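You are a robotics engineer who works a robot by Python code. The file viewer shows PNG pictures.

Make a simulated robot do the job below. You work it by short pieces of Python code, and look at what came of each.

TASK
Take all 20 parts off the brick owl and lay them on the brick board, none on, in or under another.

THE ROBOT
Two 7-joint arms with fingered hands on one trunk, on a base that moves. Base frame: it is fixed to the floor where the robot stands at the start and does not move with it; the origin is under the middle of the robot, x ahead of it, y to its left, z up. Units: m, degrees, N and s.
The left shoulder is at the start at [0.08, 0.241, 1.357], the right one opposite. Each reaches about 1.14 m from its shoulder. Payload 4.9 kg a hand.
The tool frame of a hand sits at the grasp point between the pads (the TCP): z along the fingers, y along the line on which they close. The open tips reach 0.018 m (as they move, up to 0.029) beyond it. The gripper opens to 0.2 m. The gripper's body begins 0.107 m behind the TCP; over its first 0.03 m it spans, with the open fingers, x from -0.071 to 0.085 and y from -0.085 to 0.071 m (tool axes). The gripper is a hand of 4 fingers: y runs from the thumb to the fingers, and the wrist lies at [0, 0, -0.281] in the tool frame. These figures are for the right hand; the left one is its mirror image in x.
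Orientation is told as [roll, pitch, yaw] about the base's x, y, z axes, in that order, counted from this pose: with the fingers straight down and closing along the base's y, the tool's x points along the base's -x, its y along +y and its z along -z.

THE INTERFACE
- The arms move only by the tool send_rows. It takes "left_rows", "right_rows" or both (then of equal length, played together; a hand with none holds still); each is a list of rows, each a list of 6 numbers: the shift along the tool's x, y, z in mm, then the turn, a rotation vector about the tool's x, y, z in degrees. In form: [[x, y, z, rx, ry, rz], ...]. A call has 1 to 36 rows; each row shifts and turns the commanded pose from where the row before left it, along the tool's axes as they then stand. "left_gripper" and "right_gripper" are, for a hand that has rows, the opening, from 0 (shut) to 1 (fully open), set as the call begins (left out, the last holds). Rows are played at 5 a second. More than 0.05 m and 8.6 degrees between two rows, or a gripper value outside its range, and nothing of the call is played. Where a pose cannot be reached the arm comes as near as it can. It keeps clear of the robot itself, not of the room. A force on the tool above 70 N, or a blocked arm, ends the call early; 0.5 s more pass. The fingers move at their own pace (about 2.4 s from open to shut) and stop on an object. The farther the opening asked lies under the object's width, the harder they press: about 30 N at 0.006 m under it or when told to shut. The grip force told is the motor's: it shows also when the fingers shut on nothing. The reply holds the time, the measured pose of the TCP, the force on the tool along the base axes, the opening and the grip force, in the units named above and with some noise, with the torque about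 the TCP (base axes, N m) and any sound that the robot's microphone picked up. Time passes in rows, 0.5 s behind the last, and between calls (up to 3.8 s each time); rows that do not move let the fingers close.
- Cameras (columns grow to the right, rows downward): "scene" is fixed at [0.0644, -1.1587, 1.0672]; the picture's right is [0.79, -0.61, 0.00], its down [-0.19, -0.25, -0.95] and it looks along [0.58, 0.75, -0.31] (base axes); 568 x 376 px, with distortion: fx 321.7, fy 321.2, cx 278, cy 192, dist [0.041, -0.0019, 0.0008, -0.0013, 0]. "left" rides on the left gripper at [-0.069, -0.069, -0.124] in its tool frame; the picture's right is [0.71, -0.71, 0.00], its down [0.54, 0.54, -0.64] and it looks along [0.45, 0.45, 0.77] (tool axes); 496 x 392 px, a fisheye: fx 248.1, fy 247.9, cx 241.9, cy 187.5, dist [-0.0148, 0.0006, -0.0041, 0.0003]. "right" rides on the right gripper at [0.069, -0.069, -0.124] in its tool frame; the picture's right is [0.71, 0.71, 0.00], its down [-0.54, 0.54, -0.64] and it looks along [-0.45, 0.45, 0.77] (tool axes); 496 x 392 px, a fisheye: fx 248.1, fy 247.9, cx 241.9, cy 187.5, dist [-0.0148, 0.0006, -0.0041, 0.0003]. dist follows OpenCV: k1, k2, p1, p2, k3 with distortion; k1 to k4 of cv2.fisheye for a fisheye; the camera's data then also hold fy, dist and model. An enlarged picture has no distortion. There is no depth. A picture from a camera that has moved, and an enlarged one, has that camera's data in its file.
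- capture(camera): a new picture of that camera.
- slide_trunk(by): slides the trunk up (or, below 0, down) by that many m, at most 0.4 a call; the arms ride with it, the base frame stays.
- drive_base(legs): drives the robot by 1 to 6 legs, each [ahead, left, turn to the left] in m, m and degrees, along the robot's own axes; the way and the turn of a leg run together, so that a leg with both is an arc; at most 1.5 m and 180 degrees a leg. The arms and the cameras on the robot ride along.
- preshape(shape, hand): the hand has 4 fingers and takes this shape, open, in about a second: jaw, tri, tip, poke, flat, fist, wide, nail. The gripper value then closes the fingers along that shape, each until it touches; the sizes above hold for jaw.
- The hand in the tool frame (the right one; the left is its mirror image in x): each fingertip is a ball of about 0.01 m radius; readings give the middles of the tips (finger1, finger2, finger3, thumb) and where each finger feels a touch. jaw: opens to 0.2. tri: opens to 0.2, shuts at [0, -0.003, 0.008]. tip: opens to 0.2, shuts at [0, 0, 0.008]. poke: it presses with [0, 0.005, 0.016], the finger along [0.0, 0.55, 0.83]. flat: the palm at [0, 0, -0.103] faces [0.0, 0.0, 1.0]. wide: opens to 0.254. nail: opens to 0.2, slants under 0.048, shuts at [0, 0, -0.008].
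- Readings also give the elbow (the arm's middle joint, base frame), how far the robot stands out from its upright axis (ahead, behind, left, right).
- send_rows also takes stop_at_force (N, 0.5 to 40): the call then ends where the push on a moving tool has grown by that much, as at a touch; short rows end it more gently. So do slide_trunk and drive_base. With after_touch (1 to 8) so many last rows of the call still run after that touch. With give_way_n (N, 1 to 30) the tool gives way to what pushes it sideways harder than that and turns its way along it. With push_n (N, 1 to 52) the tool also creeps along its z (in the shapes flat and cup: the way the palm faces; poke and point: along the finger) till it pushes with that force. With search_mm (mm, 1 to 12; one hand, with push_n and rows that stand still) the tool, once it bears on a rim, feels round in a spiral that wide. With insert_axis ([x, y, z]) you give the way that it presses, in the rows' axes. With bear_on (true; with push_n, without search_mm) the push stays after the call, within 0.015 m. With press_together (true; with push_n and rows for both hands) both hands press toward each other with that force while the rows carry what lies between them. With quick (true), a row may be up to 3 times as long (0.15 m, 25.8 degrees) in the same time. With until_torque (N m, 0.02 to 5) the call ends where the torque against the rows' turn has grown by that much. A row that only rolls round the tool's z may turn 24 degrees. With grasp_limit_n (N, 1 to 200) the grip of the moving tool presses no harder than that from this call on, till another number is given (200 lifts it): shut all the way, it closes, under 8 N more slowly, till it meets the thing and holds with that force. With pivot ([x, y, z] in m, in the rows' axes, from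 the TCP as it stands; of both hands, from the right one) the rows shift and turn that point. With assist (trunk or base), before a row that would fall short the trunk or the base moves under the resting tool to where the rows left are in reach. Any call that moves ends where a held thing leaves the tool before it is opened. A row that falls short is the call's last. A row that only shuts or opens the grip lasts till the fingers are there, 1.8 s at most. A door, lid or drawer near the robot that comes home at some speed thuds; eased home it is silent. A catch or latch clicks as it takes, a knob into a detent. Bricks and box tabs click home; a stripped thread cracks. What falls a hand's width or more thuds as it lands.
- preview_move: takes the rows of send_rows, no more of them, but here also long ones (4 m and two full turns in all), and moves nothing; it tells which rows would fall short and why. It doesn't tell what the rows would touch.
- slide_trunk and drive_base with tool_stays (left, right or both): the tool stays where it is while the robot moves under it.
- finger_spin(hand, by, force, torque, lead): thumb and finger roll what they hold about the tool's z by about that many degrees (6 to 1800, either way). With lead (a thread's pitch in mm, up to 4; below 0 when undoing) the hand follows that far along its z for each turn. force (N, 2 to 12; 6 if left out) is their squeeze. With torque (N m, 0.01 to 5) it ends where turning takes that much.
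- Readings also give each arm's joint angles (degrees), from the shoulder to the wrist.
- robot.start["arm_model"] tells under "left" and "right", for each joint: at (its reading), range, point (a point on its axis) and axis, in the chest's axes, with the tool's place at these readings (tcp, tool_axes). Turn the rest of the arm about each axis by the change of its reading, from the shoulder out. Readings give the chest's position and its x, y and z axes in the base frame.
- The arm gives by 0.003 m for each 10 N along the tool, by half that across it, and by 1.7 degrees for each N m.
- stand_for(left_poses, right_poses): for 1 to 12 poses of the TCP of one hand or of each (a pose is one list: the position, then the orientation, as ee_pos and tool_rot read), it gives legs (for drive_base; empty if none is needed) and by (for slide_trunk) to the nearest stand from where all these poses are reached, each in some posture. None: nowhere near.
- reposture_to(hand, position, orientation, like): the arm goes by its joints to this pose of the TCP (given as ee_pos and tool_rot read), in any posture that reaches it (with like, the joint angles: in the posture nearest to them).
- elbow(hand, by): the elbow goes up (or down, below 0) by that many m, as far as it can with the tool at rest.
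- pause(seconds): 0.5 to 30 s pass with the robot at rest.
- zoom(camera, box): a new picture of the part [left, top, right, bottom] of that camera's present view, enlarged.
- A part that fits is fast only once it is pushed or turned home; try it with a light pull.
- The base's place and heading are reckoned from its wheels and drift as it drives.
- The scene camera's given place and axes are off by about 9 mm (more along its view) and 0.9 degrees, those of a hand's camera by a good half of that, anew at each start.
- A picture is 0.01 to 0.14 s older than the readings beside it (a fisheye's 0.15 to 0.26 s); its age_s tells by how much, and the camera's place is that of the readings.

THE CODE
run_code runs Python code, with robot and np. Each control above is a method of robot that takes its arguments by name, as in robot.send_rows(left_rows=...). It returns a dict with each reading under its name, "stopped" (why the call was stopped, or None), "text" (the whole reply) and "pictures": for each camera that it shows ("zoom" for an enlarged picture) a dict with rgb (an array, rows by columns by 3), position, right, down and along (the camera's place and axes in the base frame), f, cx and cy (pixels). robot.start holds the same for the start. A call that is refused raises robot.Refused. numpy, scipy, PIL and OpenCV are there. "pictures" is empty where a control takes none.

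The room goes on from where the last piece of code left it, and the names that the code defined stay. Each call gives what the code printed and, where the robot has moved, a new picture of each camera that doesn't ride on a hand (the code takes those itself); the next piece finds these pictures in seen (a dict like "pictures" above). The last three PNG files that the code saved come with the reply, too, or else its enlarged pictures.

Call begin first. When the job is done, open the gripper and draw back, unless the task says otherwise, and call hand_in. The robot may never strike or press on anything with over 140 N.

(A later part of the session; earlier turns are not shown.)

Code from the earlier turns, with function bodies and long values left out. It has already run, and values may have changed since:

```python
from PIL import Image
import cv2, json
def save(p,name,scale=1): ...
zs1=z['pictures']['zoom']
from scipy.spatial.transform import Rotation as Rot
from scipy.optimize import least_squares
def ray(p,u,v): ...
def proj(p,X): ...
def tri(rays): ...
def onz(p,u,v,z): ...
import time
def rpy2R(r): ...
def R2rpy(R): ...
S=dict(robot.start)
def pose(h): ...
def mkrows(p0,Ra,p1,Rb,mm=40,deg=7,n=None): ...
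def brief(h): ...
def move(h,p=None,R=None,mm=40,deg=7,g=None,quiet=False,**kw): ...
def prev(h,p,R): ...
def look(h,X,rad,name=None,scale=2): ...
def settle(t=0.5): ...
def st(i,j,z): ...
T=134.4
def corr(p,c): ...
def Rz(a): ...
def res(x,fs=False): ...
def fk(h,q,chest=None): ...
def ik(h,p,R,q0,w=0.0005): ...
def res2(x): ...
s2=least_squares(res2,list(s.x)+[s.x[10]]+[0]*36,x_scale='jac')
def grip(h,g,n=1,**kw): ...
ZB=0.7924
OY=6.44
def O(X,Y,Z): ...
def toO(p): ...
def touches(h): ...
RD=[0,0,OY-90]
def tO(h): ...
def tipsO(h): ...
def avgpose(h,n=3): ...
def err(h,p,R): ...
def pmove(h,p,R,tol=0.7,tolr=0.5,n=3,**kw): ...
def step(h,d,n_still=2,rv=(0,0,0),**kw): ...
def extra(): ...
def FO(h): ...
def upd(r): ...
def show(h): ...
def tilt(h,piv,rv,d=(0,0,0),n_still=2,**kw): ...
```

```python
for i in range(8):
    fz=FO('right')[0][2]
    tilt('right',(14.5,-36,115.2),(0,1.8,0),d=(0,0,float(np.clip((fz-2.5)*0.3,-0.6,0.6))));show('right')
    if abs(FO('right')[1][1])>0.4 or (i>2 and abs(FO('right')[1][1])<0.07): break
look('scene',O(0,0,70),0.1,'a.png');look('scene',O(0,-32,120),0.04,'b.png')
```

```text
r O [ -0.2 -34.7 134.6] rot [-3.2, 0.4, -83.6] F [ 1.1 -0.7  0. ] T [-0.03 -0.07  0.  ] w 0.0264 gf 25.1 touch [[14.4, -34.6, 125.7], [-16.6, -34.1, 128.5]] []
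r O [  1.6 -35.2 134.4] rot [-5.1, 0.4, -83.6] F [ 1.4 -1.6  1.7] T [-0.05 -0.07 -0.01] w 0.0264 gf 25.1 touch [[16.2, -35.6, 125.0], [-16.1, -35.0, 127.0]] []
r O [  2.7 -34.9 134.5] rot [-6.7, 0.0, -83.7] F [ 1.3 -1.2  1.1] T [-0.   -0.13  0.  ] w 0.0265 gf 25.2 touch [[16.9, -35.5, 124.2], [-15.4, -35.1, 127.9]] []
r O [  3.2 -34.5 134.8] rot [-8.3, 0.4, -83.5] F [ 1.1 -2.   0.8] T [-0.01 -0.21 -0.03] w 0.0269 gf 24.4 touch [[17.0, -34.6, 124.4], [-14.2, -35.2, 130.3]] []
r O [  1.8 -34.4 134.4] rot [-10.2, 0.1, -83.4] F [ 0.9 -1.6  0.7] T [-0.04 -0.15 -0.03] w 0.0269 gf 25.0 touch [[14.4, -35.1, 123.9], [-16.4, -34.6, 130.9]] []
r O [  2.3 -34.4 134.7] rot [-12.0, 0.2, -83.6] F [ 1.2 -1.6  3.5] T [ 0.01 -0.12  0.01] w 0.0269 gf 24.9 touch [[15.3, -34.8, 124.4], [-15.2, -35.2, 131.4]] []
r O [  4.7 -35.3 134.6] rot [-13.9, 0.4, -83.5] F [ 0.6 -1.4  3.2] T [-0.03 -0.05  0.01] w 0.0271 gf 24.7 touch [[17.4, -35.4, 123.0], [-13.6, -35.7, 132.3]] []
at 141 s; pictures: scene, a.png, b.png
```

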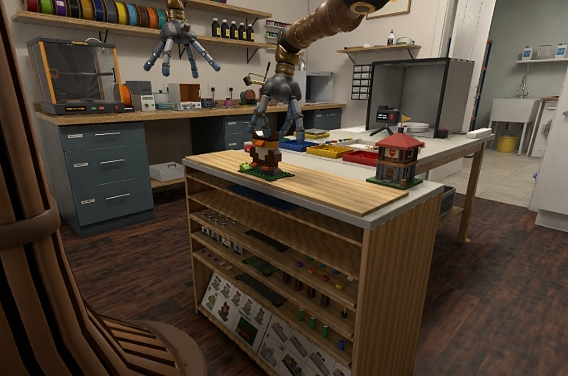

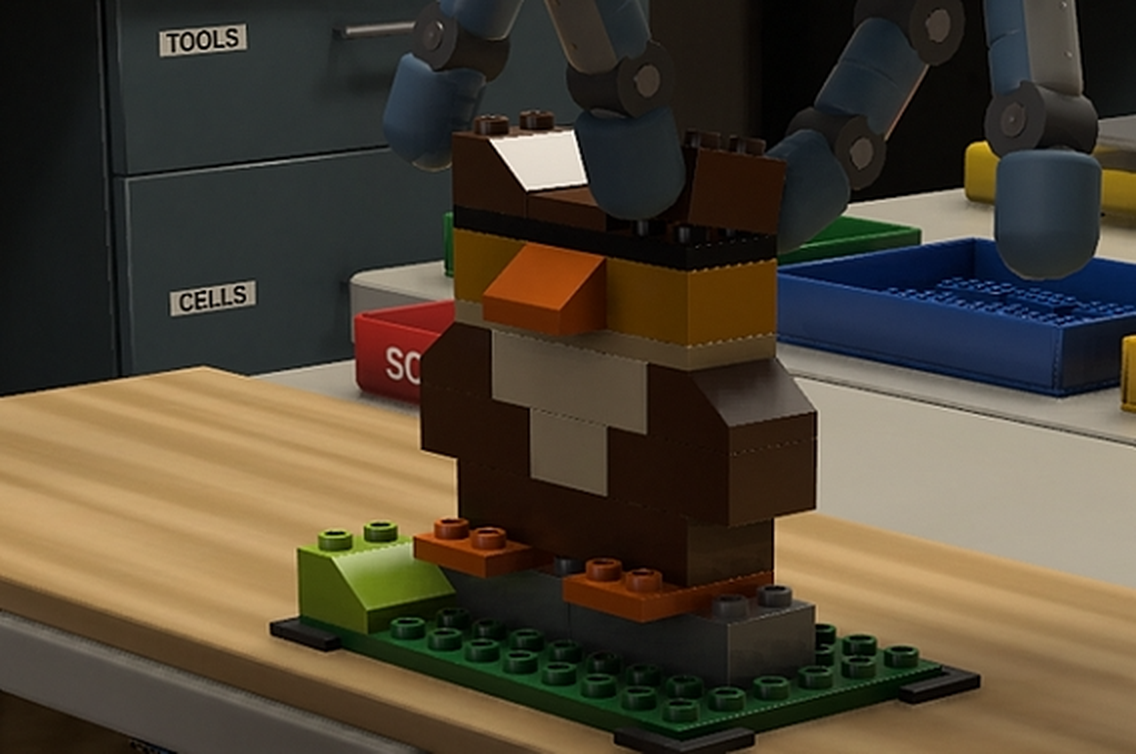

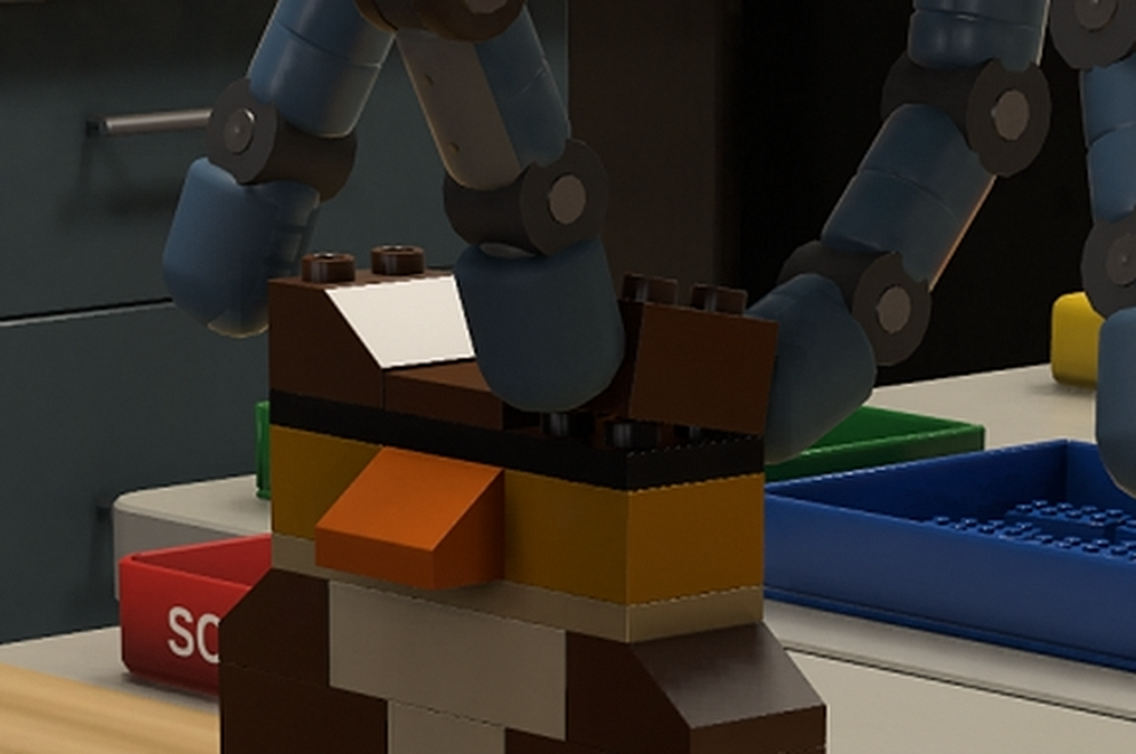

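```python
tilt('right',(14.5,-36,115.2),(0,2,0));show('right')
for i in range(5):
    step('right',[0.2,0,1.0],3);show('right')
    if FO('right')[0][2]<-1.2: break
look('scene',O(0,0,70),0.1,'a.png')
```

```text
r O [  5.2 -35.2 135.1] rot [-16.0, 0.2, -83.6] F [ 0.6 -2.4  2.9] T [ 0.03 -0.1   0.  ] w 0.0271 gf 24.6 touch [[17.4, -34.4, 122.9], [-13.3, -35.4, 133.3]] []
r O [  4.5 -34.6 136.5] rot [-16.1, 0.3, -83.5] F [-0.8 -1.2  1.3] T [-0.01 -0.04  0.01] w 0.027 gf 25.1 touch [[16.8, -34.5, 125.3], [-13.8, -34.7, 134.3]] []
r O [  2.8 -34.9 135.6] rot [-16.0, 0.1, -83.6] F [ 0.4 -0.9  0.1] T [ 0.01  0.01 -0.01] w 0.027 gf 24.9 touch [[16.3, -35.5, 123.4], [-15.1, -34.1, 132.8]] []
r O [  4.1 -34.8 138.2] rot [-16.2, 0.2, -83.6] F [-0.2  0.  -1.4] T [-0.01 -0.02  0.  ] w 0.027 gf 25.5 touch [[17.8, -34.6, 125.6], [-12.9, -34.5, 136.3]] []
at 145 s; pictures: scene, a.png
```

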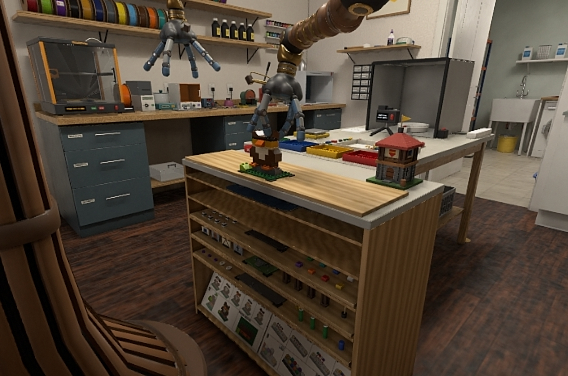

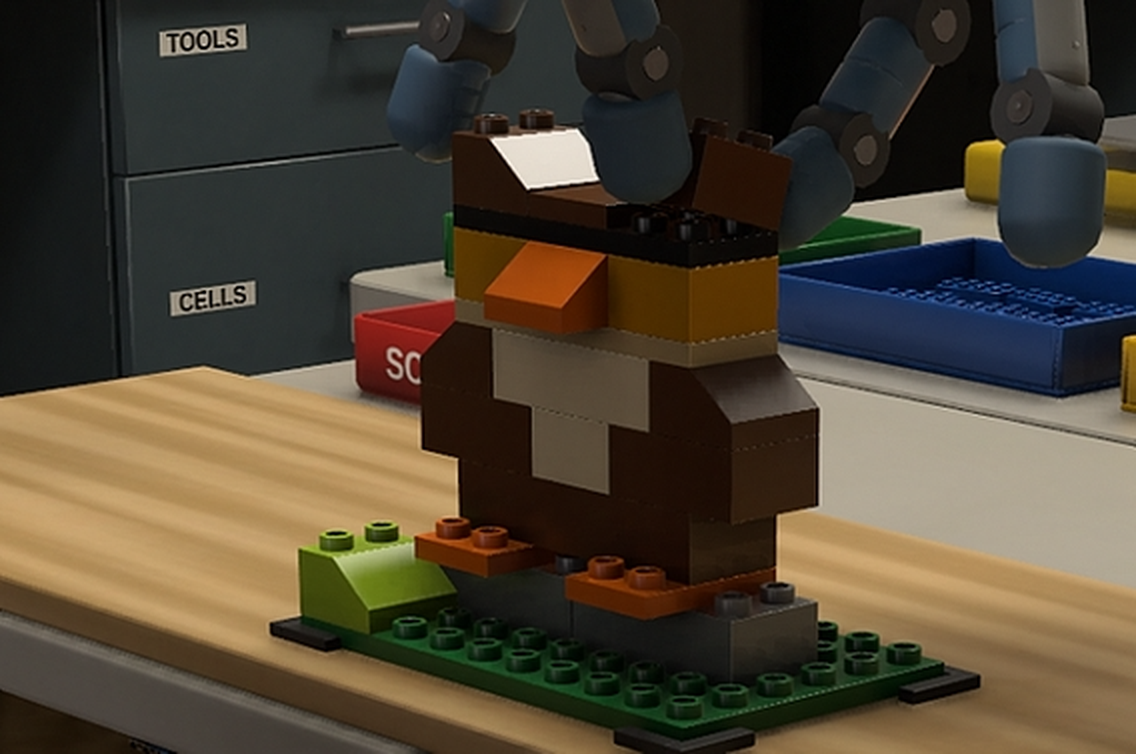

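```python
step('right',[0,0,-0.8]);show('right')
for i in range(5):
    fz=FO('right')[0][2]
    tilt('right',(14.5,-36,115.7),(0,2.0,0),d=(0,0,float(np.clip((fz-0.5)*0.4,-0.6,0.6))),n_still=3);show('right')
look('scene',O(0,0,70),0.1,'a.png');look('scene',O(0,-32,120),0.04,'b.png')
```

```text
r O [  4.1 -34.8 138.2] rot [-16.2, 0.2, -83.6] F [-0.1  0.1 -1.9] T [ 0.05 -0.02 -0.03] w 0.027 gf 25.2 touch [[16.7, -35.3, 126.2], [-13.4, -34.9, 135.5]] []
r O [  5.  -35.2 136.3] rot [-18.1, 0.2, -83.6] F [-0.2 -1.1  0.4] T [ 0.01 -0.04  0.  ] w 0.0269 gf 25.2 touch [[16.9, -34.6, 124.2], [-13.4, -35.4, 134.8]] []
r O [  5.5 -34.9 136.8] rot [-20.2, 0.3, -83.6] F [ 0.1 -0.6  0.5] T [-0.04  0.02  0.02] w 0.0269 gf 25.1 touch [[17.2, -35.2, 123.9], [-12.1, -35.2, 136.1]] []
r O [  6.9 -34.7 138.7] rot [-22.0, 0.4, -83.5] F [ 0.2 -0.5  0.2] T [-0.03 -0.01  0.01] w 0.0269 gf 24.4 touch [[19.0, -34.2, 125.5], [-10.7, -35.0, 138.7]] []
r O [  7.5 -36.1 138.4] rot [-24.0, 0.2, -83.5] F [ 0.1 -0.   0.2] T [-0.   -0.02 -0.01] w 0.0269 gf 25.2 touch [[18.2, -35.9, 125.0], [-9.6, -35.1, 138.3]] []
r O [  7.1 -35.  138.4] rot [-26.1, 0.2, -83.5] F [ 0.4 -0.6  0.9] T [-0.01 -0.04  0.02] w 0.0269 gf 25.4 touch [[17.2, -34.7, 124.1], [-9.9, -34.8, 139.1]] []
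at 151 s; pictures: scene, a.png, b.png
```

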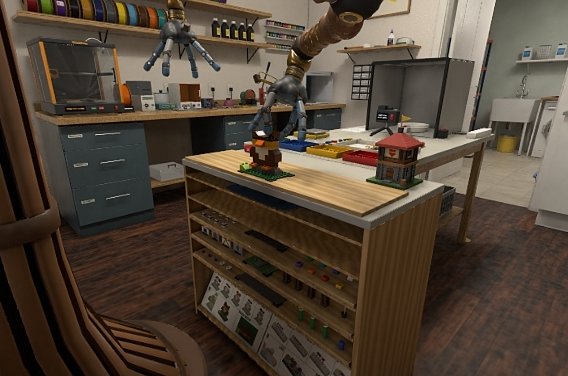

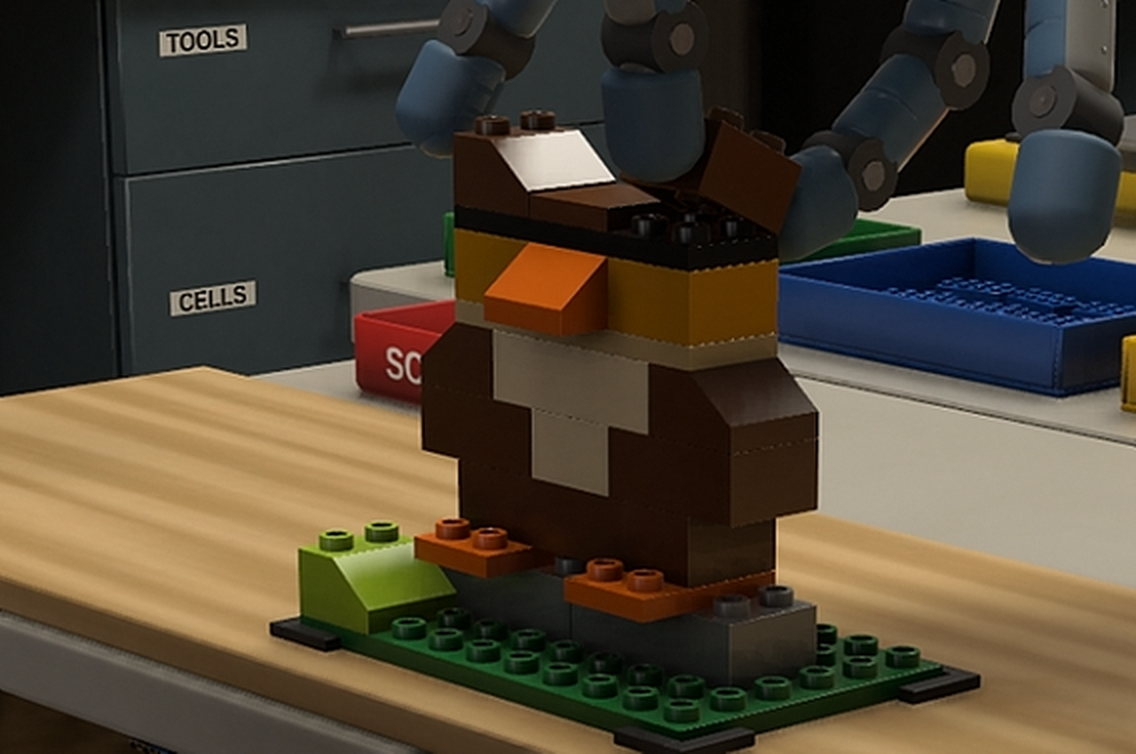

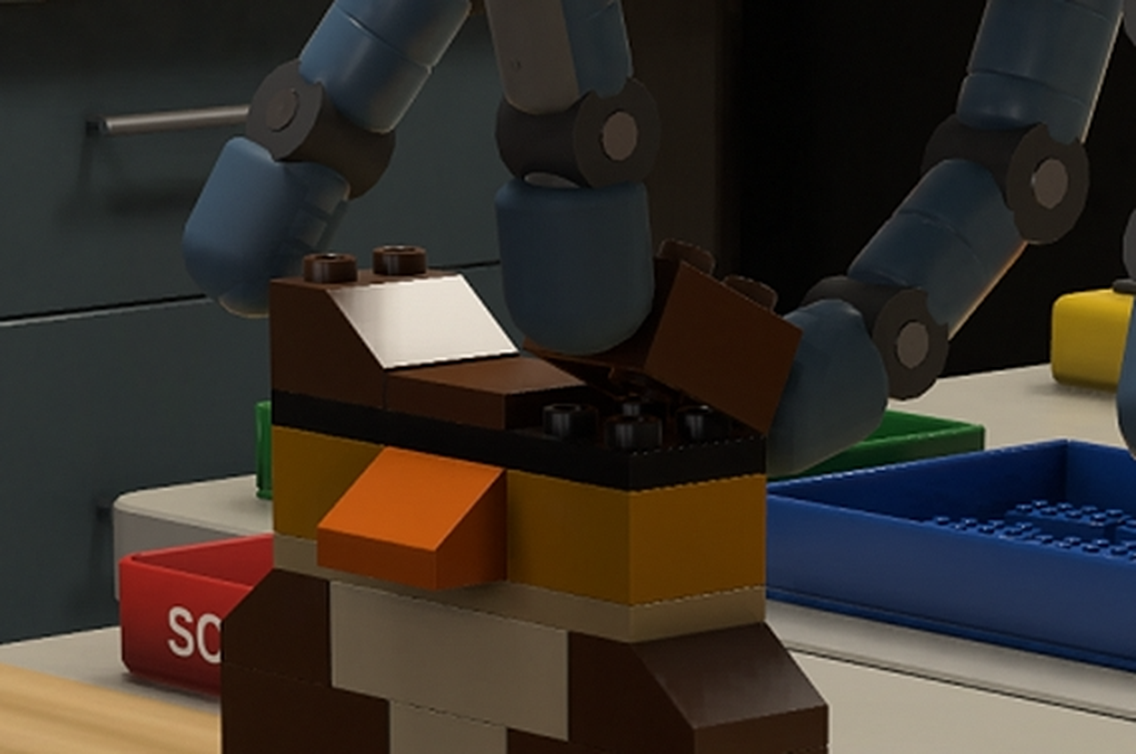

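```python
for i in range(5):
    step('right',[0.4,0,1.0],3);show('right')
    if FO('right')[0][2]<-1.1: break
look('scene',O(0,0,70),0.1,'a.png')
```

```text
r O [ 10.  -36.1 137.1] rot [-26.1, 0.2, -83.5] F [ 0.2 -0.1 -0.2] T [-0.   -0.01  0.02] w 0.0269 gf 25.1 touch [[20.8, -36.3, 123.4], [-7.4, -36.1, 137.6]] []
r O [  9.1 -36.2 140.3] rot [-26.1, 0.2, -83.5] F [-0.2 -0.2 -0.1] T [ 0.02 -0.01  0.02] w 0.027 gf 25.0 touch [[18.7, -36.3, 126.9], [-8.1, -36.9, 141.9]] []
r O [  9.9 -35.3 140.7] rot [-26.1, 0.2, -83.5] F [-0.2 -0.1  0. ] T [0.01 0.01 0.02] w 0.027 gf 25.1 touch [[19.7, -35.5, 126.2], [-7.8, -35.3, 141.4]] []
r O [  9.2 -35.4 141.9] rot [-26.1, 0.2, -83.5] F [-0.2 -0.7 -0.3] T [-0.02 -0.02 -0.02] w 0.0265 gf 24.7 touch [[18.5, -34.8, 128.1], [-8.8, -35.1, 142.7]] []
r O [ 10.2 -35.6 143.5] rot [-26.1, 0.2, -83.5] F [-0.1  0.   0.1] T [-0.01 -0.03 -0.03] w 0.0265 gf 25.2 touch [[19.7, -35.3, 129.7], [-7.9, -35.0, 144.0]] []
at 155 s; pictures: scene, a.png
```

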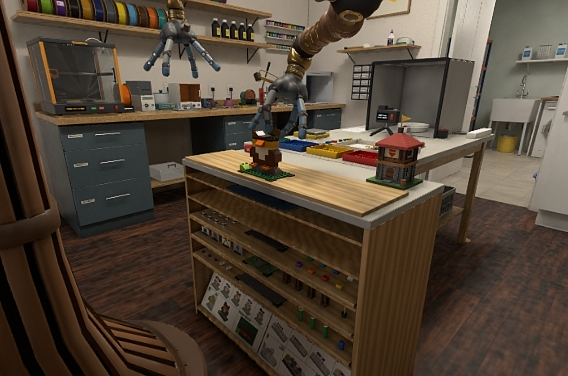

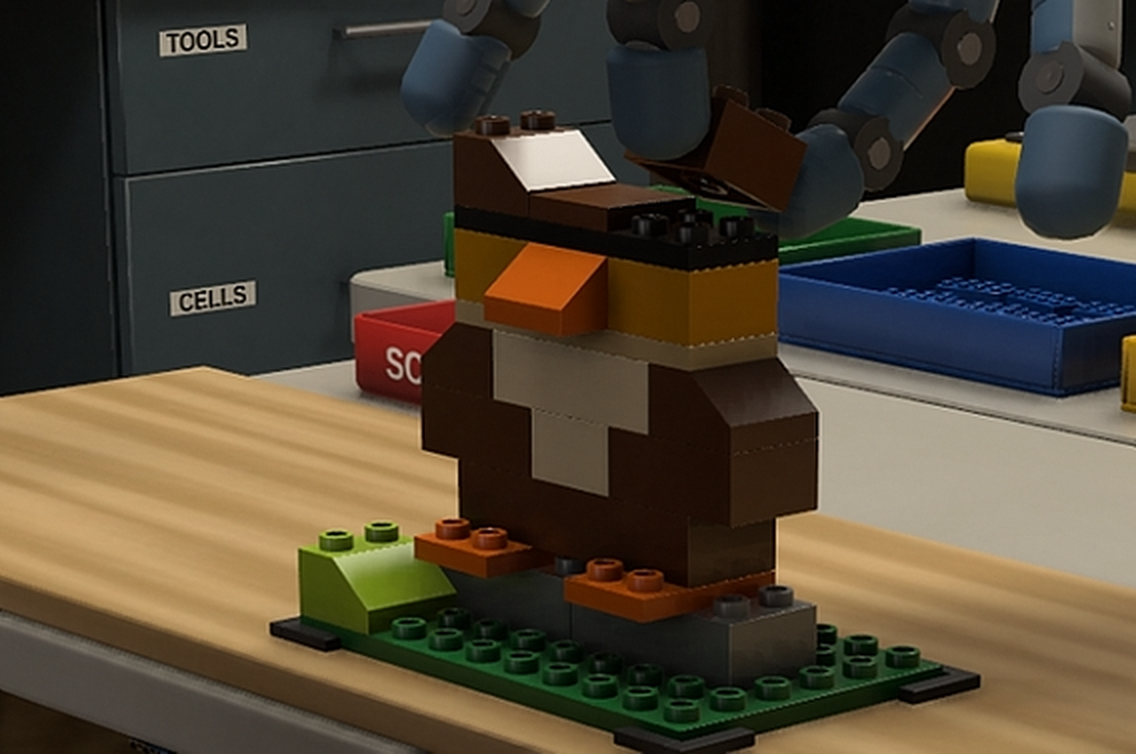

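```python
move('right',O(15,-36,175),None,mm=15)
move('right',O(20,-150,260),RD);settle()
cc=s2.x[4:10].copy()
pw=robot.capture(camera='right')['pictures']['right'];save(pw,'a.png',2);show('right');print(S['right_fingertips'])
z=robot.zoom(camera='scene', box=[170,110,460,240]); zs2=z['pictures']['zoom'];save(zs2,'b.png',2)
```

```text
right t 156.4 pos [ 0.6791 -0.3372  0.9722] rot [-26.0, 0.2, -83.5] F [0.6, -0.4, -1.4] T [0.0, -0.01, 0.01] w 0.0265 gf 24.6 stop None
right t 157.7 pos [ 0.6982 -0.4486  1.058 ] rot [-0.2, -0.2, -83.4] F [0.2, 0.5, -0.7] T [-0.03, 0.02, 0.0] w 0.0265 gf 25.4 stop None
r O [  20.8 -150.6  260.3] rot [-0.3, -0.2, -83.4] F [-0.1 -0.1 -0.1] T [-0.01 -0.01  0.02] w 0.0265 gf 25.0 touch [[36.2, -150.8, 252.2], [5.0, -150.8, 253.8]] []
[[0.1153, 0.0003, 0.0056], [0.0012, 0.0222, 0.0084], [-0.115, -0.0001, 0.0062], [0.0005, -0.0226, 0.0078]]
at 158 s; pictures: scene, a.png, b.png
```

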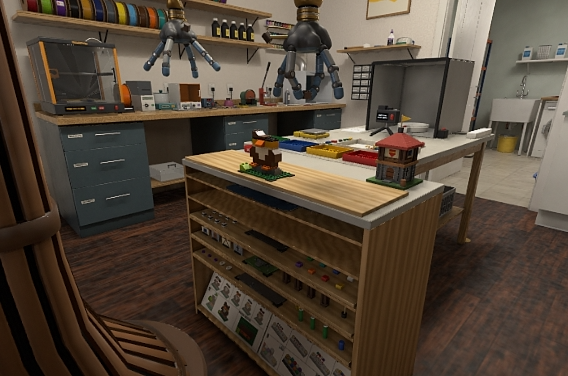

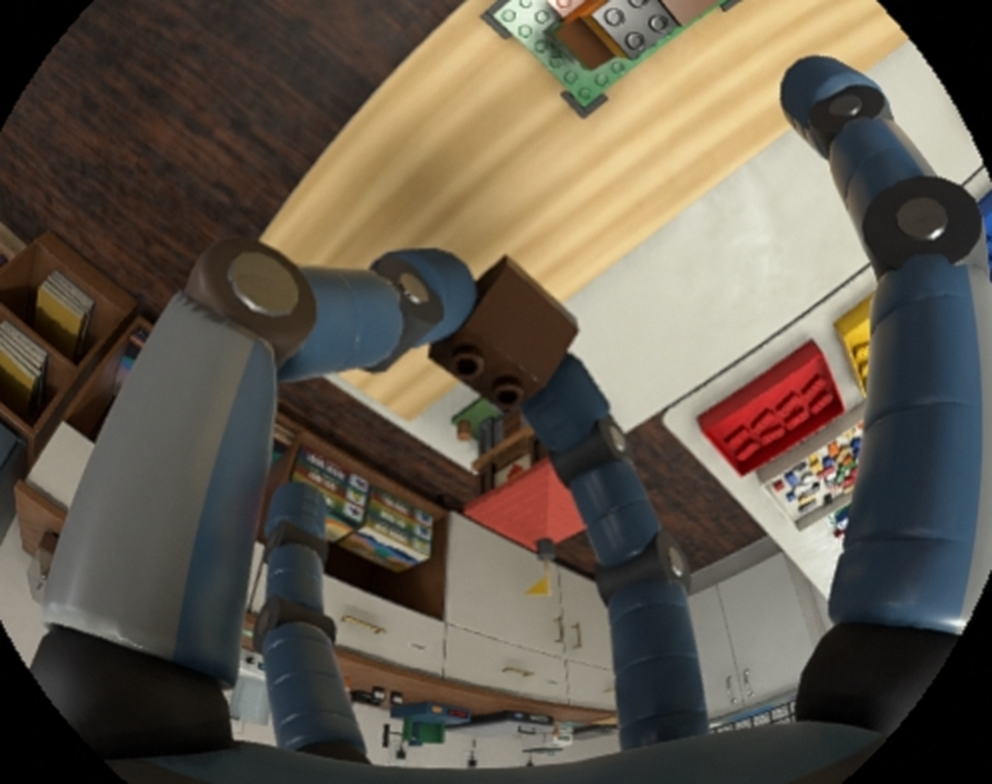

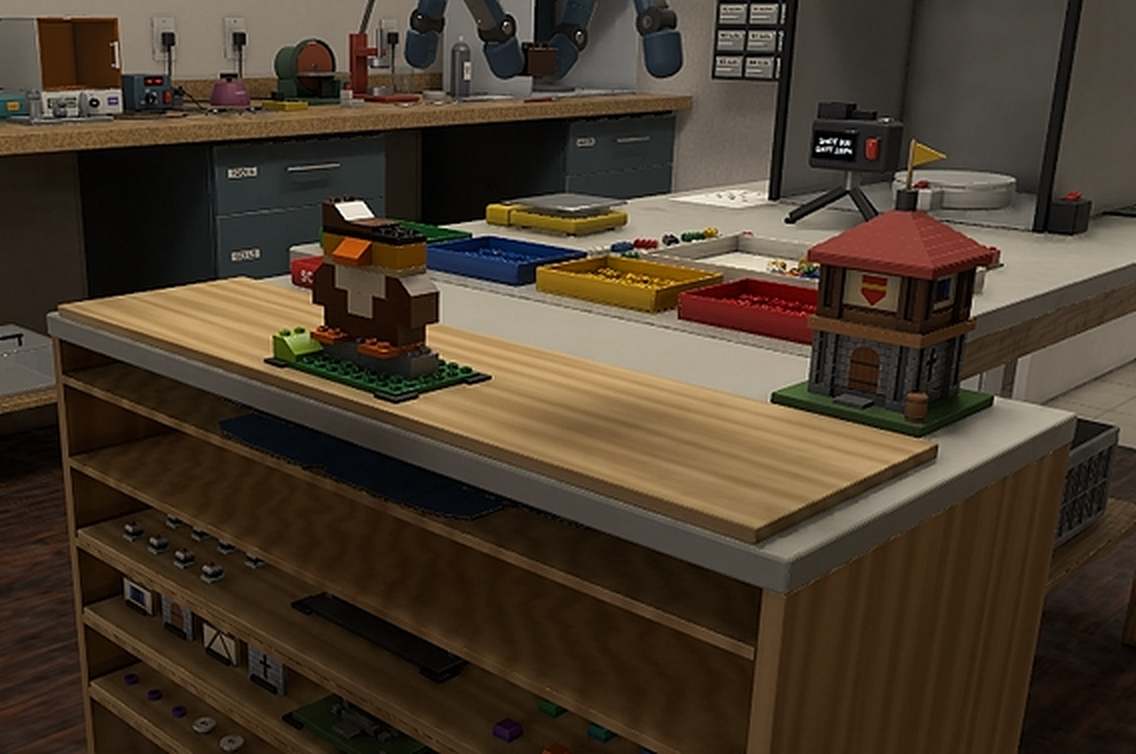

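```python
OP=O(-1.2,0,0)
def res3(x):
    xx=np.concatenate([OP,[x[0]],x[1:7],[1,1],x[7:]]);return res2(xx)
s3=least_squares(res3,[OY]+[0]*42,x_scale='jac');print(s3.x[:7]);cc=s3.x[1:7].copy()
so=[((615,648),st(0,0,0)),((575,637),st(0,1,0)),((497,612),st(0,3,0)),((421,590),st(0,5,0)),((348,567),st(0,7,0)),((661,637),st(1,0,0)),((748,616),st(3,0,0)),((832,595),st(5,0,0)),((624,100),st(2,2,T)),((669,95),st(3,2,T)),((428,70),st(2,7,T)),((474,65),st(3,7,T)),((276,480),st(0,9,19.2)),((321,471),st(1,9,19.2)),((579,519),st(1,2,25.6)),((391,467),st(1,7,25.6))]
def ress(c):
    q=corr(zs1,c);uv=proj(q,np.array([O(*(o[1]*1000)) for o in so]))
    return np.concatenate([(uv-(np.array([o[0] for o in so])+.5)/2+.5).ravel(),c[:3]/0.012*.5,c[3:]/0.015*.5])
ss=least_squares(ress,np.zeros(6),x_scale='jac');cs=ss.x;print(cs,np.sqrt(np.mean(ss.fun**2)))
q=corr(zs2,cs)
for n,(u,v) in dict(FR=(756,527),BR=(937,445),FL=(58,304),BL=(243,277)).items(): print(n,toO(onz(q,u/2,v/2,ZB)).round(0))
for n,(u,v) in dict(tFL=(771,394),tFR=(916,425),tBR=(994,396)).items(): print(n,toO(onz(q,u/2,v/2,ZB-0.002)).round(0))
q=corr(pw,cc)
for u,v in [(408,421),(258,240),(330,152),(440,32),(700,200),(590,283),(900,43)]: print(toO(onz(q,u/2,v/2,ZB)).round(0))
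print(toO(tri([ray(corr(pw,cc),466/2,512/2),ray(corr(zs2,cs),935/2,268/2)])[0]),toO(tri([ray(corr(pw,cc),545/2,548/2),ray(corr(zs2,cs),906/2,198/2)])[0]))
```

```text
[ 6.4092 -0.0049 -0.0015  0.017  -0.0014  0.0038  0.0006]
[ 0.0096 -0.0056 -0.0145 -0.0042 -0.0191 -0.0114] 0.39183454030121156
FR [ -66. -422.   -5.]
BR [ 163. -421.   -5.]
FL [-74. 423.  -5.]
BL [157. 416.  -5.]
tFL [ 195. -266.   -7.]
tFR [ 203. -386.   -7.]
tBR [ 325. -391.   -7.]
[ 169. -416.   -5.]
[ -68. -344.   -5.]
[ -65. -238.   -5.]
[ -65. -112.   -5.]
[171. -50.  -5.]
[ 171. -172.   -5.]
[166. 222.  -5.]
[ 220.8551 -375.6482  107.3685] [ 268.3456 -323.1694  149.2317]
at 158 s; pictures: none, as the robot has not moved
```

```python
# parts: name, size along pinch, size across, offset of part centre from pinch point (u,v)
parts=[('earR',32,32),('earL',32,32),('tile',32,32),('black',32,96),('yelR',32,32),('yelL',32,32),('beak',32,32),('tanP',32,96),('shR',32,32),('shL',32,32),('tan4',32,64),('brR',32,48),('brL',32,48),('tan2',32,32),('br6',32,96),('footR',48,40),('footL',48,40),('lime',32,32),('greyR',32,64),('greyL',32,64)]
import math
def rect(x,y,a,u0,v0,hu,hv):
    c,s_=math.cos(math.radians(a)),math.sin(math.radians(a));return (x+c*u0-s_*v0,y+s_*u0+c*v0,c,s_,hu,hv)
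def sepv(A,B):
    # A:(n,6) B:(m,6) -> (n,m) separation
    A=A[:,None];B=B[None];dx=B[...,0]-A[...,0];dy=B[...,1]-A[...,1]
    c=np.abs(A[...,2]*B[...,2]+A[...,3]*B[...,3]);s_=np.abs(A[...,2]*B[...,3]-A[...,3]*B[...,2])
    return np.maximum.reduce([np.abs(dx*A[...,2]+dy*A[...,3])-A[...,4]-B[...,4]*c-B[...,5]*s_,np.abs(-dx*A[...,3]+dy*A[...,2])-A[...,5]-B[...,4]*s_-B[...,5]*c,np.abs(dx*B[...,2]+dy*B[...,3])-B[...,4]-A[...,4]*c-A[...,5]*s_,np.abs(-dx*B[...,3]+dy*B[...,2])-B[...,5]-A[...,4]*s_-A[...,5]*c])
def foot(i,x,y,a):
    w,l=parts[i][1:]
    return [rect(x,y,a,0,0,w/2,l/2),rect(x,y,a,0,0,w/2+38,13),rect(x,y,a,0,131,13,31),rect(x,y,a,0,-131,13,31)]
OWL=np.array([rect(0,0,0,0,0,56,88)]);KEEP=np.array([rect(-15,0,0,0,0,45,222),rect(0,0,0,0,0,75,95),rect(20,160,0,0,0,60,70)]);TOW=np.array([rect(265,-328,0,0,0,80,80)])
def cost(L,detail=False):
    F=np.array([foot(i,*L[i]) for i in range(20)]);P=F[:,0]
    m=np.tril(np.ones((20,20)),-1)
    d0=sepv(P,P);dh=np.minimum.reduce([sepv(F[:,k],P) for k in(1,2,3)])
    c=(m*np.maximum(0,20-d0)**2).sum()+(m*np.maximum(0,10-dh)**2).sum()
    do=sepv(F.reshape(-1,6),OWL);dk=sepv(P,KEEP);dt=sepv(F.reshape(-1,6),TOW)
    c+=(np.maximum(0,10-do)**2).sum()+(np.maximum(0,-dk)**2).sum()+(np.maximum(0,25-dt)**2).sum()
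    ex=np.abs(P[:,2])*P[:,4]+np.abs(P[:,3])*P[:,5];ey=np.abs(P[:,3])*P[:,4]+np.abs(P[:,2])*P[:,5]
    e=np.minimum.reduce([P[:,0]-ex+66,166-P[:,0]-ex,P[:,1]-ey+419,335-P[:,1]-ey])
    c+=(np.maximum(0,14-e)**2).sum()*2
    dtw=np.hypot(np.maximum(0,200-P[:,0]),np.maximum(0,np.abs(P[:,1]+328)-65));c+=(np.maximum(0,105-dtw)**2).sum()
    c+=0.02*np.abs(L[:,2]).sum()+0.02*np.maximum(0,L[:,1]-100).sum()
    if detail: return d0[m>0].min(),dh[m>0].min(),do.min(),dk.min(),dt.min(),e.min(),dtw.min()
    return c
t0=time.time();rng=np.random.default_rng(1)
L=np.stack([rng.uniform(-30,130,20),rng.uniform(-390,300,20),np.zeros(20)],1);c=cost(L);N=90000
for it in range(N):
    Tm=300*(0.2/300)**(it/N);M=L.copy();i=rng.integers(20);u=rng.random()
    if u<0.25: M[i]=[rng.uniform(-35,135),rng.uniform(-390,310),rng.choice([0,0,30,-30,60,90,45,15,-15])]
    elif u<0.35: j=rng.integers(20);M[[i,j]]=M[[j,i]]
    elif u<0.5: M[i,2]=np.clip(M[i,2]+rng.choice([-15,15]),-30,90)
    else: M[i,:2]+=rng.normal(0,6,2)
    c2=cost(M)
    if c2<c or rng.random()<np.exp((c-c2)/Tm): L,c=M,c2
    if time.time()-t0>100: print('timeout',it);break
print(c,cost(L,True),time.time()-t0)
def drawL(L,name):
    im=np.full((360,1000,3),255,np.uint8);f=lambda x,y:(int(500-y),int(230-x))
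    cv2.rectangle(im,f(-66,420),f(166,-420),(200,170,110),1);cv2.rectangle(im,f(-48,80),f(48,-80),(0,150,0),1)
    for i in range(20):
        x,y,c_,s_,hu,hv=foot(i,*L[i])[0]
        cv2.polylines(im,[np.array([f(x+c_*a*hu-s_*b*hv,y+s_*a*hu+c_*b*hv) for a,b in[(1,1),(1,-1),(-1,-1),(-1,1)]])],True,(0,0,0));cv2.putText(im,parts[i][0],(f(x,y)[0]-14,f(x,y)[1]+3),0,0.35,(200,0,0))
    Image.fromarray(im).save(name)
drawL(L,'a.png');print(L.round(0))
```

```text
timeout 76673
265.23999616403177 (np.float64(13.95685998133348), np.float64(6.04314001866652), np.float64(7.102214433731852), np.float64(-3.855609507948701), np.float64(25.662445791948116), np.float64(11.505730717508243), np.float64(100.85602082658332)) 100.00205135345459
[[ 138.  192.    0.]
 [ -37.  247.   90.]
 [ 127.    8.  -15.]
 [  -5. -337.   90.]
 [ -27. -390.    0.]
 [ -37. -238.   90.]
 [  14.  250.   90.]
 [ 126. -153.  -15.]
 [  91. -232.    0.]
 [  92.  196.   90.]
 [ 114.   72.   60.]
 [ 123.  -55.  -30.]
 [  13. -277.    0.]
 [ -16.  305.    0.]
 [ 100.  274.    0.]
 [ 121.  135.  -15.]
 [  99. -295.  -30.]
 [  51.  302.   90.]
 [  85. -371.   15.]
 [  62. -143.   75.]]
at 158 s; pictures: a.png
```

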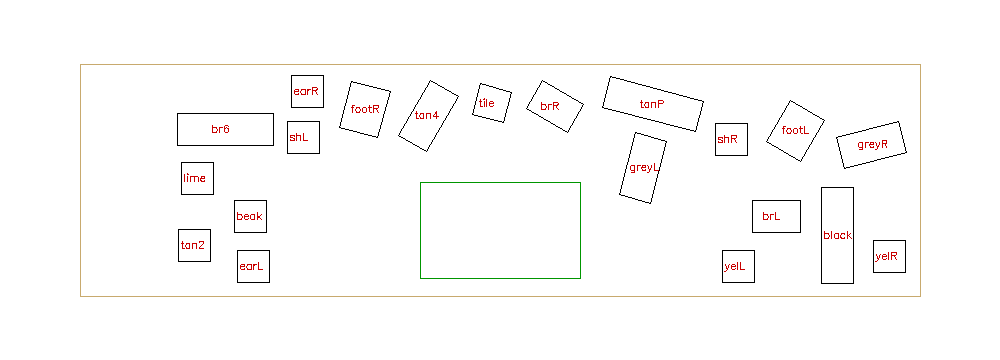

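```python
move('left',[0.35,0.36,1.12],[0,0,-20]);print(S['left_joint angles'],S['left_elbow'])
for i in (0,1,13,14,17,4,3):
    print(parts[i][0],prev('right',O(L[i,0],L[i,1],15),[0,0,OY-90+L[i,2]]).split('\n')[0])
```

```text
left t 160.8 pos [0.3482 0.3611 1.118 ] rot [-0.3, 0.2, -20.1] F [-0.3, 0.0, -0.5] T [-0.02, -0.01, -0.01] w 0.1996 gf 0.1 stop None
[107.9, 121.7, -106.9, 117.9, 113.6, -62.2, 61.0] [-0.0228, 0.2688, 1.5791]
earR every row is in reach
earL every row is in reach
tan2 every row is in reach
br6 every row is in reach
lime every row is in reach
yelR every row is in reach
black every row is in reach
at 161 s; pictures: scene
```

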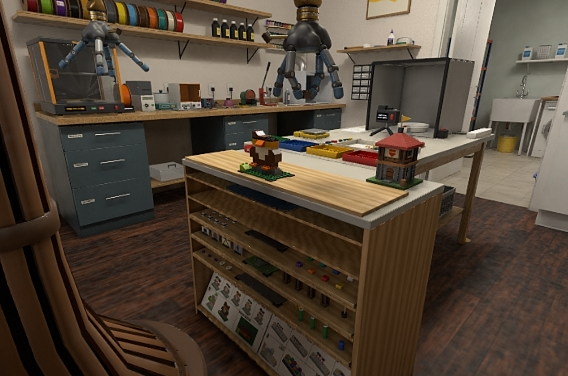

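```python
ZBO=(ZB-OP[2])*1000
placed={}
def place(i,off=(0,0),zsafe=185,hang=20,gopen=None,xy=None,a=None):
    x,y,a0=L[i]
    if xy is not None: x,y=xy
    if a is None: a=a0
    d=Rz(a)@np.array([off[0],off[1],0]);x-=d[0];y-=d[1];R=[0,0,OY-90+a]
    c=toO(pose('right')[0])
    if c[2]<zsafe-5: move('right',O(c[0],c[1],zsafe),None,mm=20,quiet=True)
    move('right',O(x,y,zsafe),R,quiet=True)
    pmove('right',O(x,y,ZBO+hang+30),R,tol=2,tolr=0.6,n=2);e=err('right',O(x,y,ZBO+hang+30),R)
    if e[0]>4 or e[1]>1.5: print('NOT THERE',e);show('right');return False
    move('right',O(x,y,ZBO+hang+6),R,mm=10,stop_at_force=3,quiet=True)
    if not S['stopped']: move('right',O(x,y,ZBO+hang-5),R,mm=1.5,stop_at_force=2,quiet=True)
    show('right')
    z=toO(pose('right')[0])[2]
    if z>ZBO+hang+4: print('HIGH STOP');return False
    if gopen is None: gopen=(parts[i][1]+16)/200
    grip('right',gopen,4);print(S['right_grip_width'],extra())
    move('right',O(x,y,ZBO+hang+12),R,mm=6,quiet=True);move('right',O(x,y,zsafe),R,quiet=True)
    placed[parts[i][0]]=(x+d[0],y+d[1],a);return True
place(0,(0,3.5))
look('right',O(L[0,0],L[0,1],0),0.08,'a.png',1)
```

```text
STOPPED stopped in row 7 (right hand): the force on the tool changed by as much as was asked; the commanded pose now lies on the row's line, as far along as the tool got
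r O [138.4 188.8  12.2] rot [0.1, 0.4, -83.6] F [-0.6 -0.   0.5] T [ 0.03  0.01 -0.03] w 0.027 gf 25.3 touch [[153.3, 189.3, 4.1], [121.1, 188.2, 5.1]] ["stopped in row 7 (right hand): the force on the tool changed by as much as was asked; the commanded pose now lies on the row's line, as far along as the tool got"]
0.0462 []
STOPPED stopped in row 3 (right hand): the held thing left the tool; the commanded pose is now the measured one
at 174 s; pictures: scene, a.png
```

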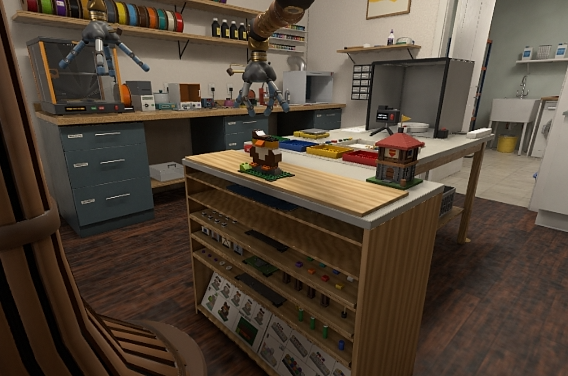

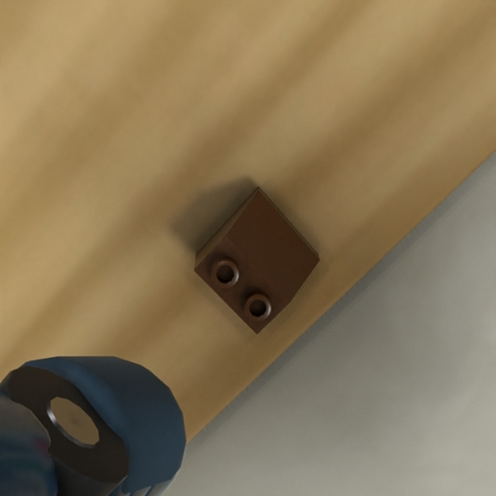

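```python
def sh(h='right'):
    f,t=FO(h);tt=[x for x in (tO(h) or []) if x]
    print('O',toO(pose(h)[0]).round(1),'tilt',round(tiltang(h),1),'F',f,'T',t,'w',S[h+'_grip_width'],'gf',S[h+'_grasp_force'],tt,[e[:60] for e in extra()])
def tiltang(h='right'):
    z=Rz(OY).T@pose(h)[1][:,2];return float(np.degrees(np.arctan2(-z[0],-z[2])))
def grab(X,Y,Zball,w=32,force=25,zsafe=185,R=None,tipz=8,clear=18):
    R=RD if R is None else R
    c=toO(pose('right')[0])
    if c[2]<zsafe-5: move('right',O(c[0],c[1],zsafe),None,mm=20,quiet=True)
    move('right',O(X,Y,zsafe),R,g=(w+clear)/200,quiet=True)
    pmove('right',O(X,Y,Zball+tipz+28),R,tol=1.2,n=2)
    e=err('right',O(X,Y,Zball+tipz+28),R)
    if e[0]>3: print('NOT THERE',e);return False
    r=move('right',O(X,Y,Zball+tipz),R,mm=7,stop_at_force=3,quiet=True)
    if r['stopped']: sh();return False
    settle();ps=[]
    for k in range(3): step('right',[0,0,0],0);ps.append(toO(pose('right')[0]))
    d=np.array([X,Y,Zball+tipz])-np.mean(ps,0)
    if np.linalg.norm(d)>0.6: step('right',d,1)
    grip('right',0,1,grasp_limit_n=force);step('right',[0,0,0],3);sh();return True
def peel(px,py,pz,a1,fd=3,da=2,tmax=0.6,sgn=1,fd2=0.8,kx=0.0):
    popped=False
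    while sgn*tiltang()<a1-0.7:
        f,t=FO('right');ft=fd if (abs(t[1])>0.1 or sgn*tiltang()<10) else fd2
        r=tilt('right',(px,py,pz),(0,sgn*da,0),d=(float(np.clip(kx*f[0],-.6,.6)),float(np.clip(0.2*f[1],-.4,.4)),float(np.clip((f[2]-ft)*0.3,-0.8,0.8))),n_still=3);sh()
        if r['stopped'] or abs(FO('right')[1][1])>tmax or S['right_grip_width']<0.02: print('ABORT');return False
    return True
def liftoff(n=5,lim=-1.1,dx=0.4):
    for i in range(n):
        step('right',[dx,0,1.0],3);f=FO('right')[0];print('lift',f,extra())
        if f[2]<lim: return False
    return True
grab(0,38,127.5)
step('right',[0,0,-1],3);sh()
if peel(16,38,115.4,26): print(liftoff())
look('scene',O(0,0,70),0.1,'a.png')
```

```text
NOT THERE (np.float64(3.2044750435892047), np.float64(0.4512205124492991))
O [  1.7  39.3 162.5] tilt -0.0 F [-0.3 -0.1  0. ] T [-0.   -0.02  0.01] w 0.0498 gf 0.1 [] []
O [  3.1  40.  162. ] tilt 2.0 F [-0.1  0.2 -0. ] T [0.01 0.03 0.02] w 0.0498 gf 0.1 [] []
O [  3.8  39.9 163.2] tilt 4.1 F [-0.2 -0.1  0.2] T [0.01 0.01 0.  ] w 0.0498 gf 0.0 [] []
O [  5.6  41.1 161.6] tilt 6.0 F [-0.1  0.1  0.2] T [ 0.01 -0.02  0.  ] w 0.0498 gf 0.1 [] []
O [  8.2  39.4 161.9] tilt 8.0 F [ 0.1 -0.2 -0.1] T [-0.01  0.   -0.02] w 0.0498 gf 0.1 [] []
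O [ 10.3  40.4 160.2] tilt 10.0 F [0.2 0.2 0.2] T [0.   0.02 0.03] w 0.0498 gf 0.0 [] []
O [ 10.5  40.8 162.2] tilt 12.1 F [-0.4 -0.2 -0.1] T [ 0.03 -0.01  0.  ] w 0.0498 gf 0.1 [] []
O [ 13.3  40.  161.6] tilt 13.9 F [-0.1 -0.6  0. ] T [ 0.03 -0.    0.  ] w 0.0498 gf 0.0 [] []
O [ 13.8  39.4 160.8] tilt 16.2 F [-0.1 -0.2  0. ] T [-0.   -0.03 -0.03] w 0.0498 gf 0.0 [] []
O [ 15.2  40.1 160.7] tilt 17.9 F [ 0.   0.1 -0. ] T [-0.   -0.01  0.03] w 0.0498 gf 0.1 [] []
O [ 17.9  41.1 160.2] tilt 20.1 F [ 0.   0.  -0.2] T [ 0.05  0.03 -0.01] w 0.0498 gf 0.0 [] []
O [ 17.5  40.6 159.8] tilt 22.0 F [-0.2 -0.1  0.3] T [0.04 0.03 0.01] w 0.0498 gf 0.0 [] []
O [ 20.2  40.9 159.5] tilt 24.2 F [-0.1 -0.3 -0.2] T [-0.02  0.04 -0.01] w 0.0498 gf 0.0 [] []
O [ 21.8  39.9 160. ] tilt 26.0 F [-0.  -0.2 -0.2] T [0.01 0.03 0.01] w 0.0498 gf 0.0 [] []
lift [-0.3 -0.  -0. ] []
lift [-0.   0.1 -0.1] []
lift [ 0.1 -0.3  0.1] []
lift [ 0.1 -0.1 -0.1] []
lift [ 0.1 -0.2  0. ] []
True
at 196 s; pictures: scene, a.png
```

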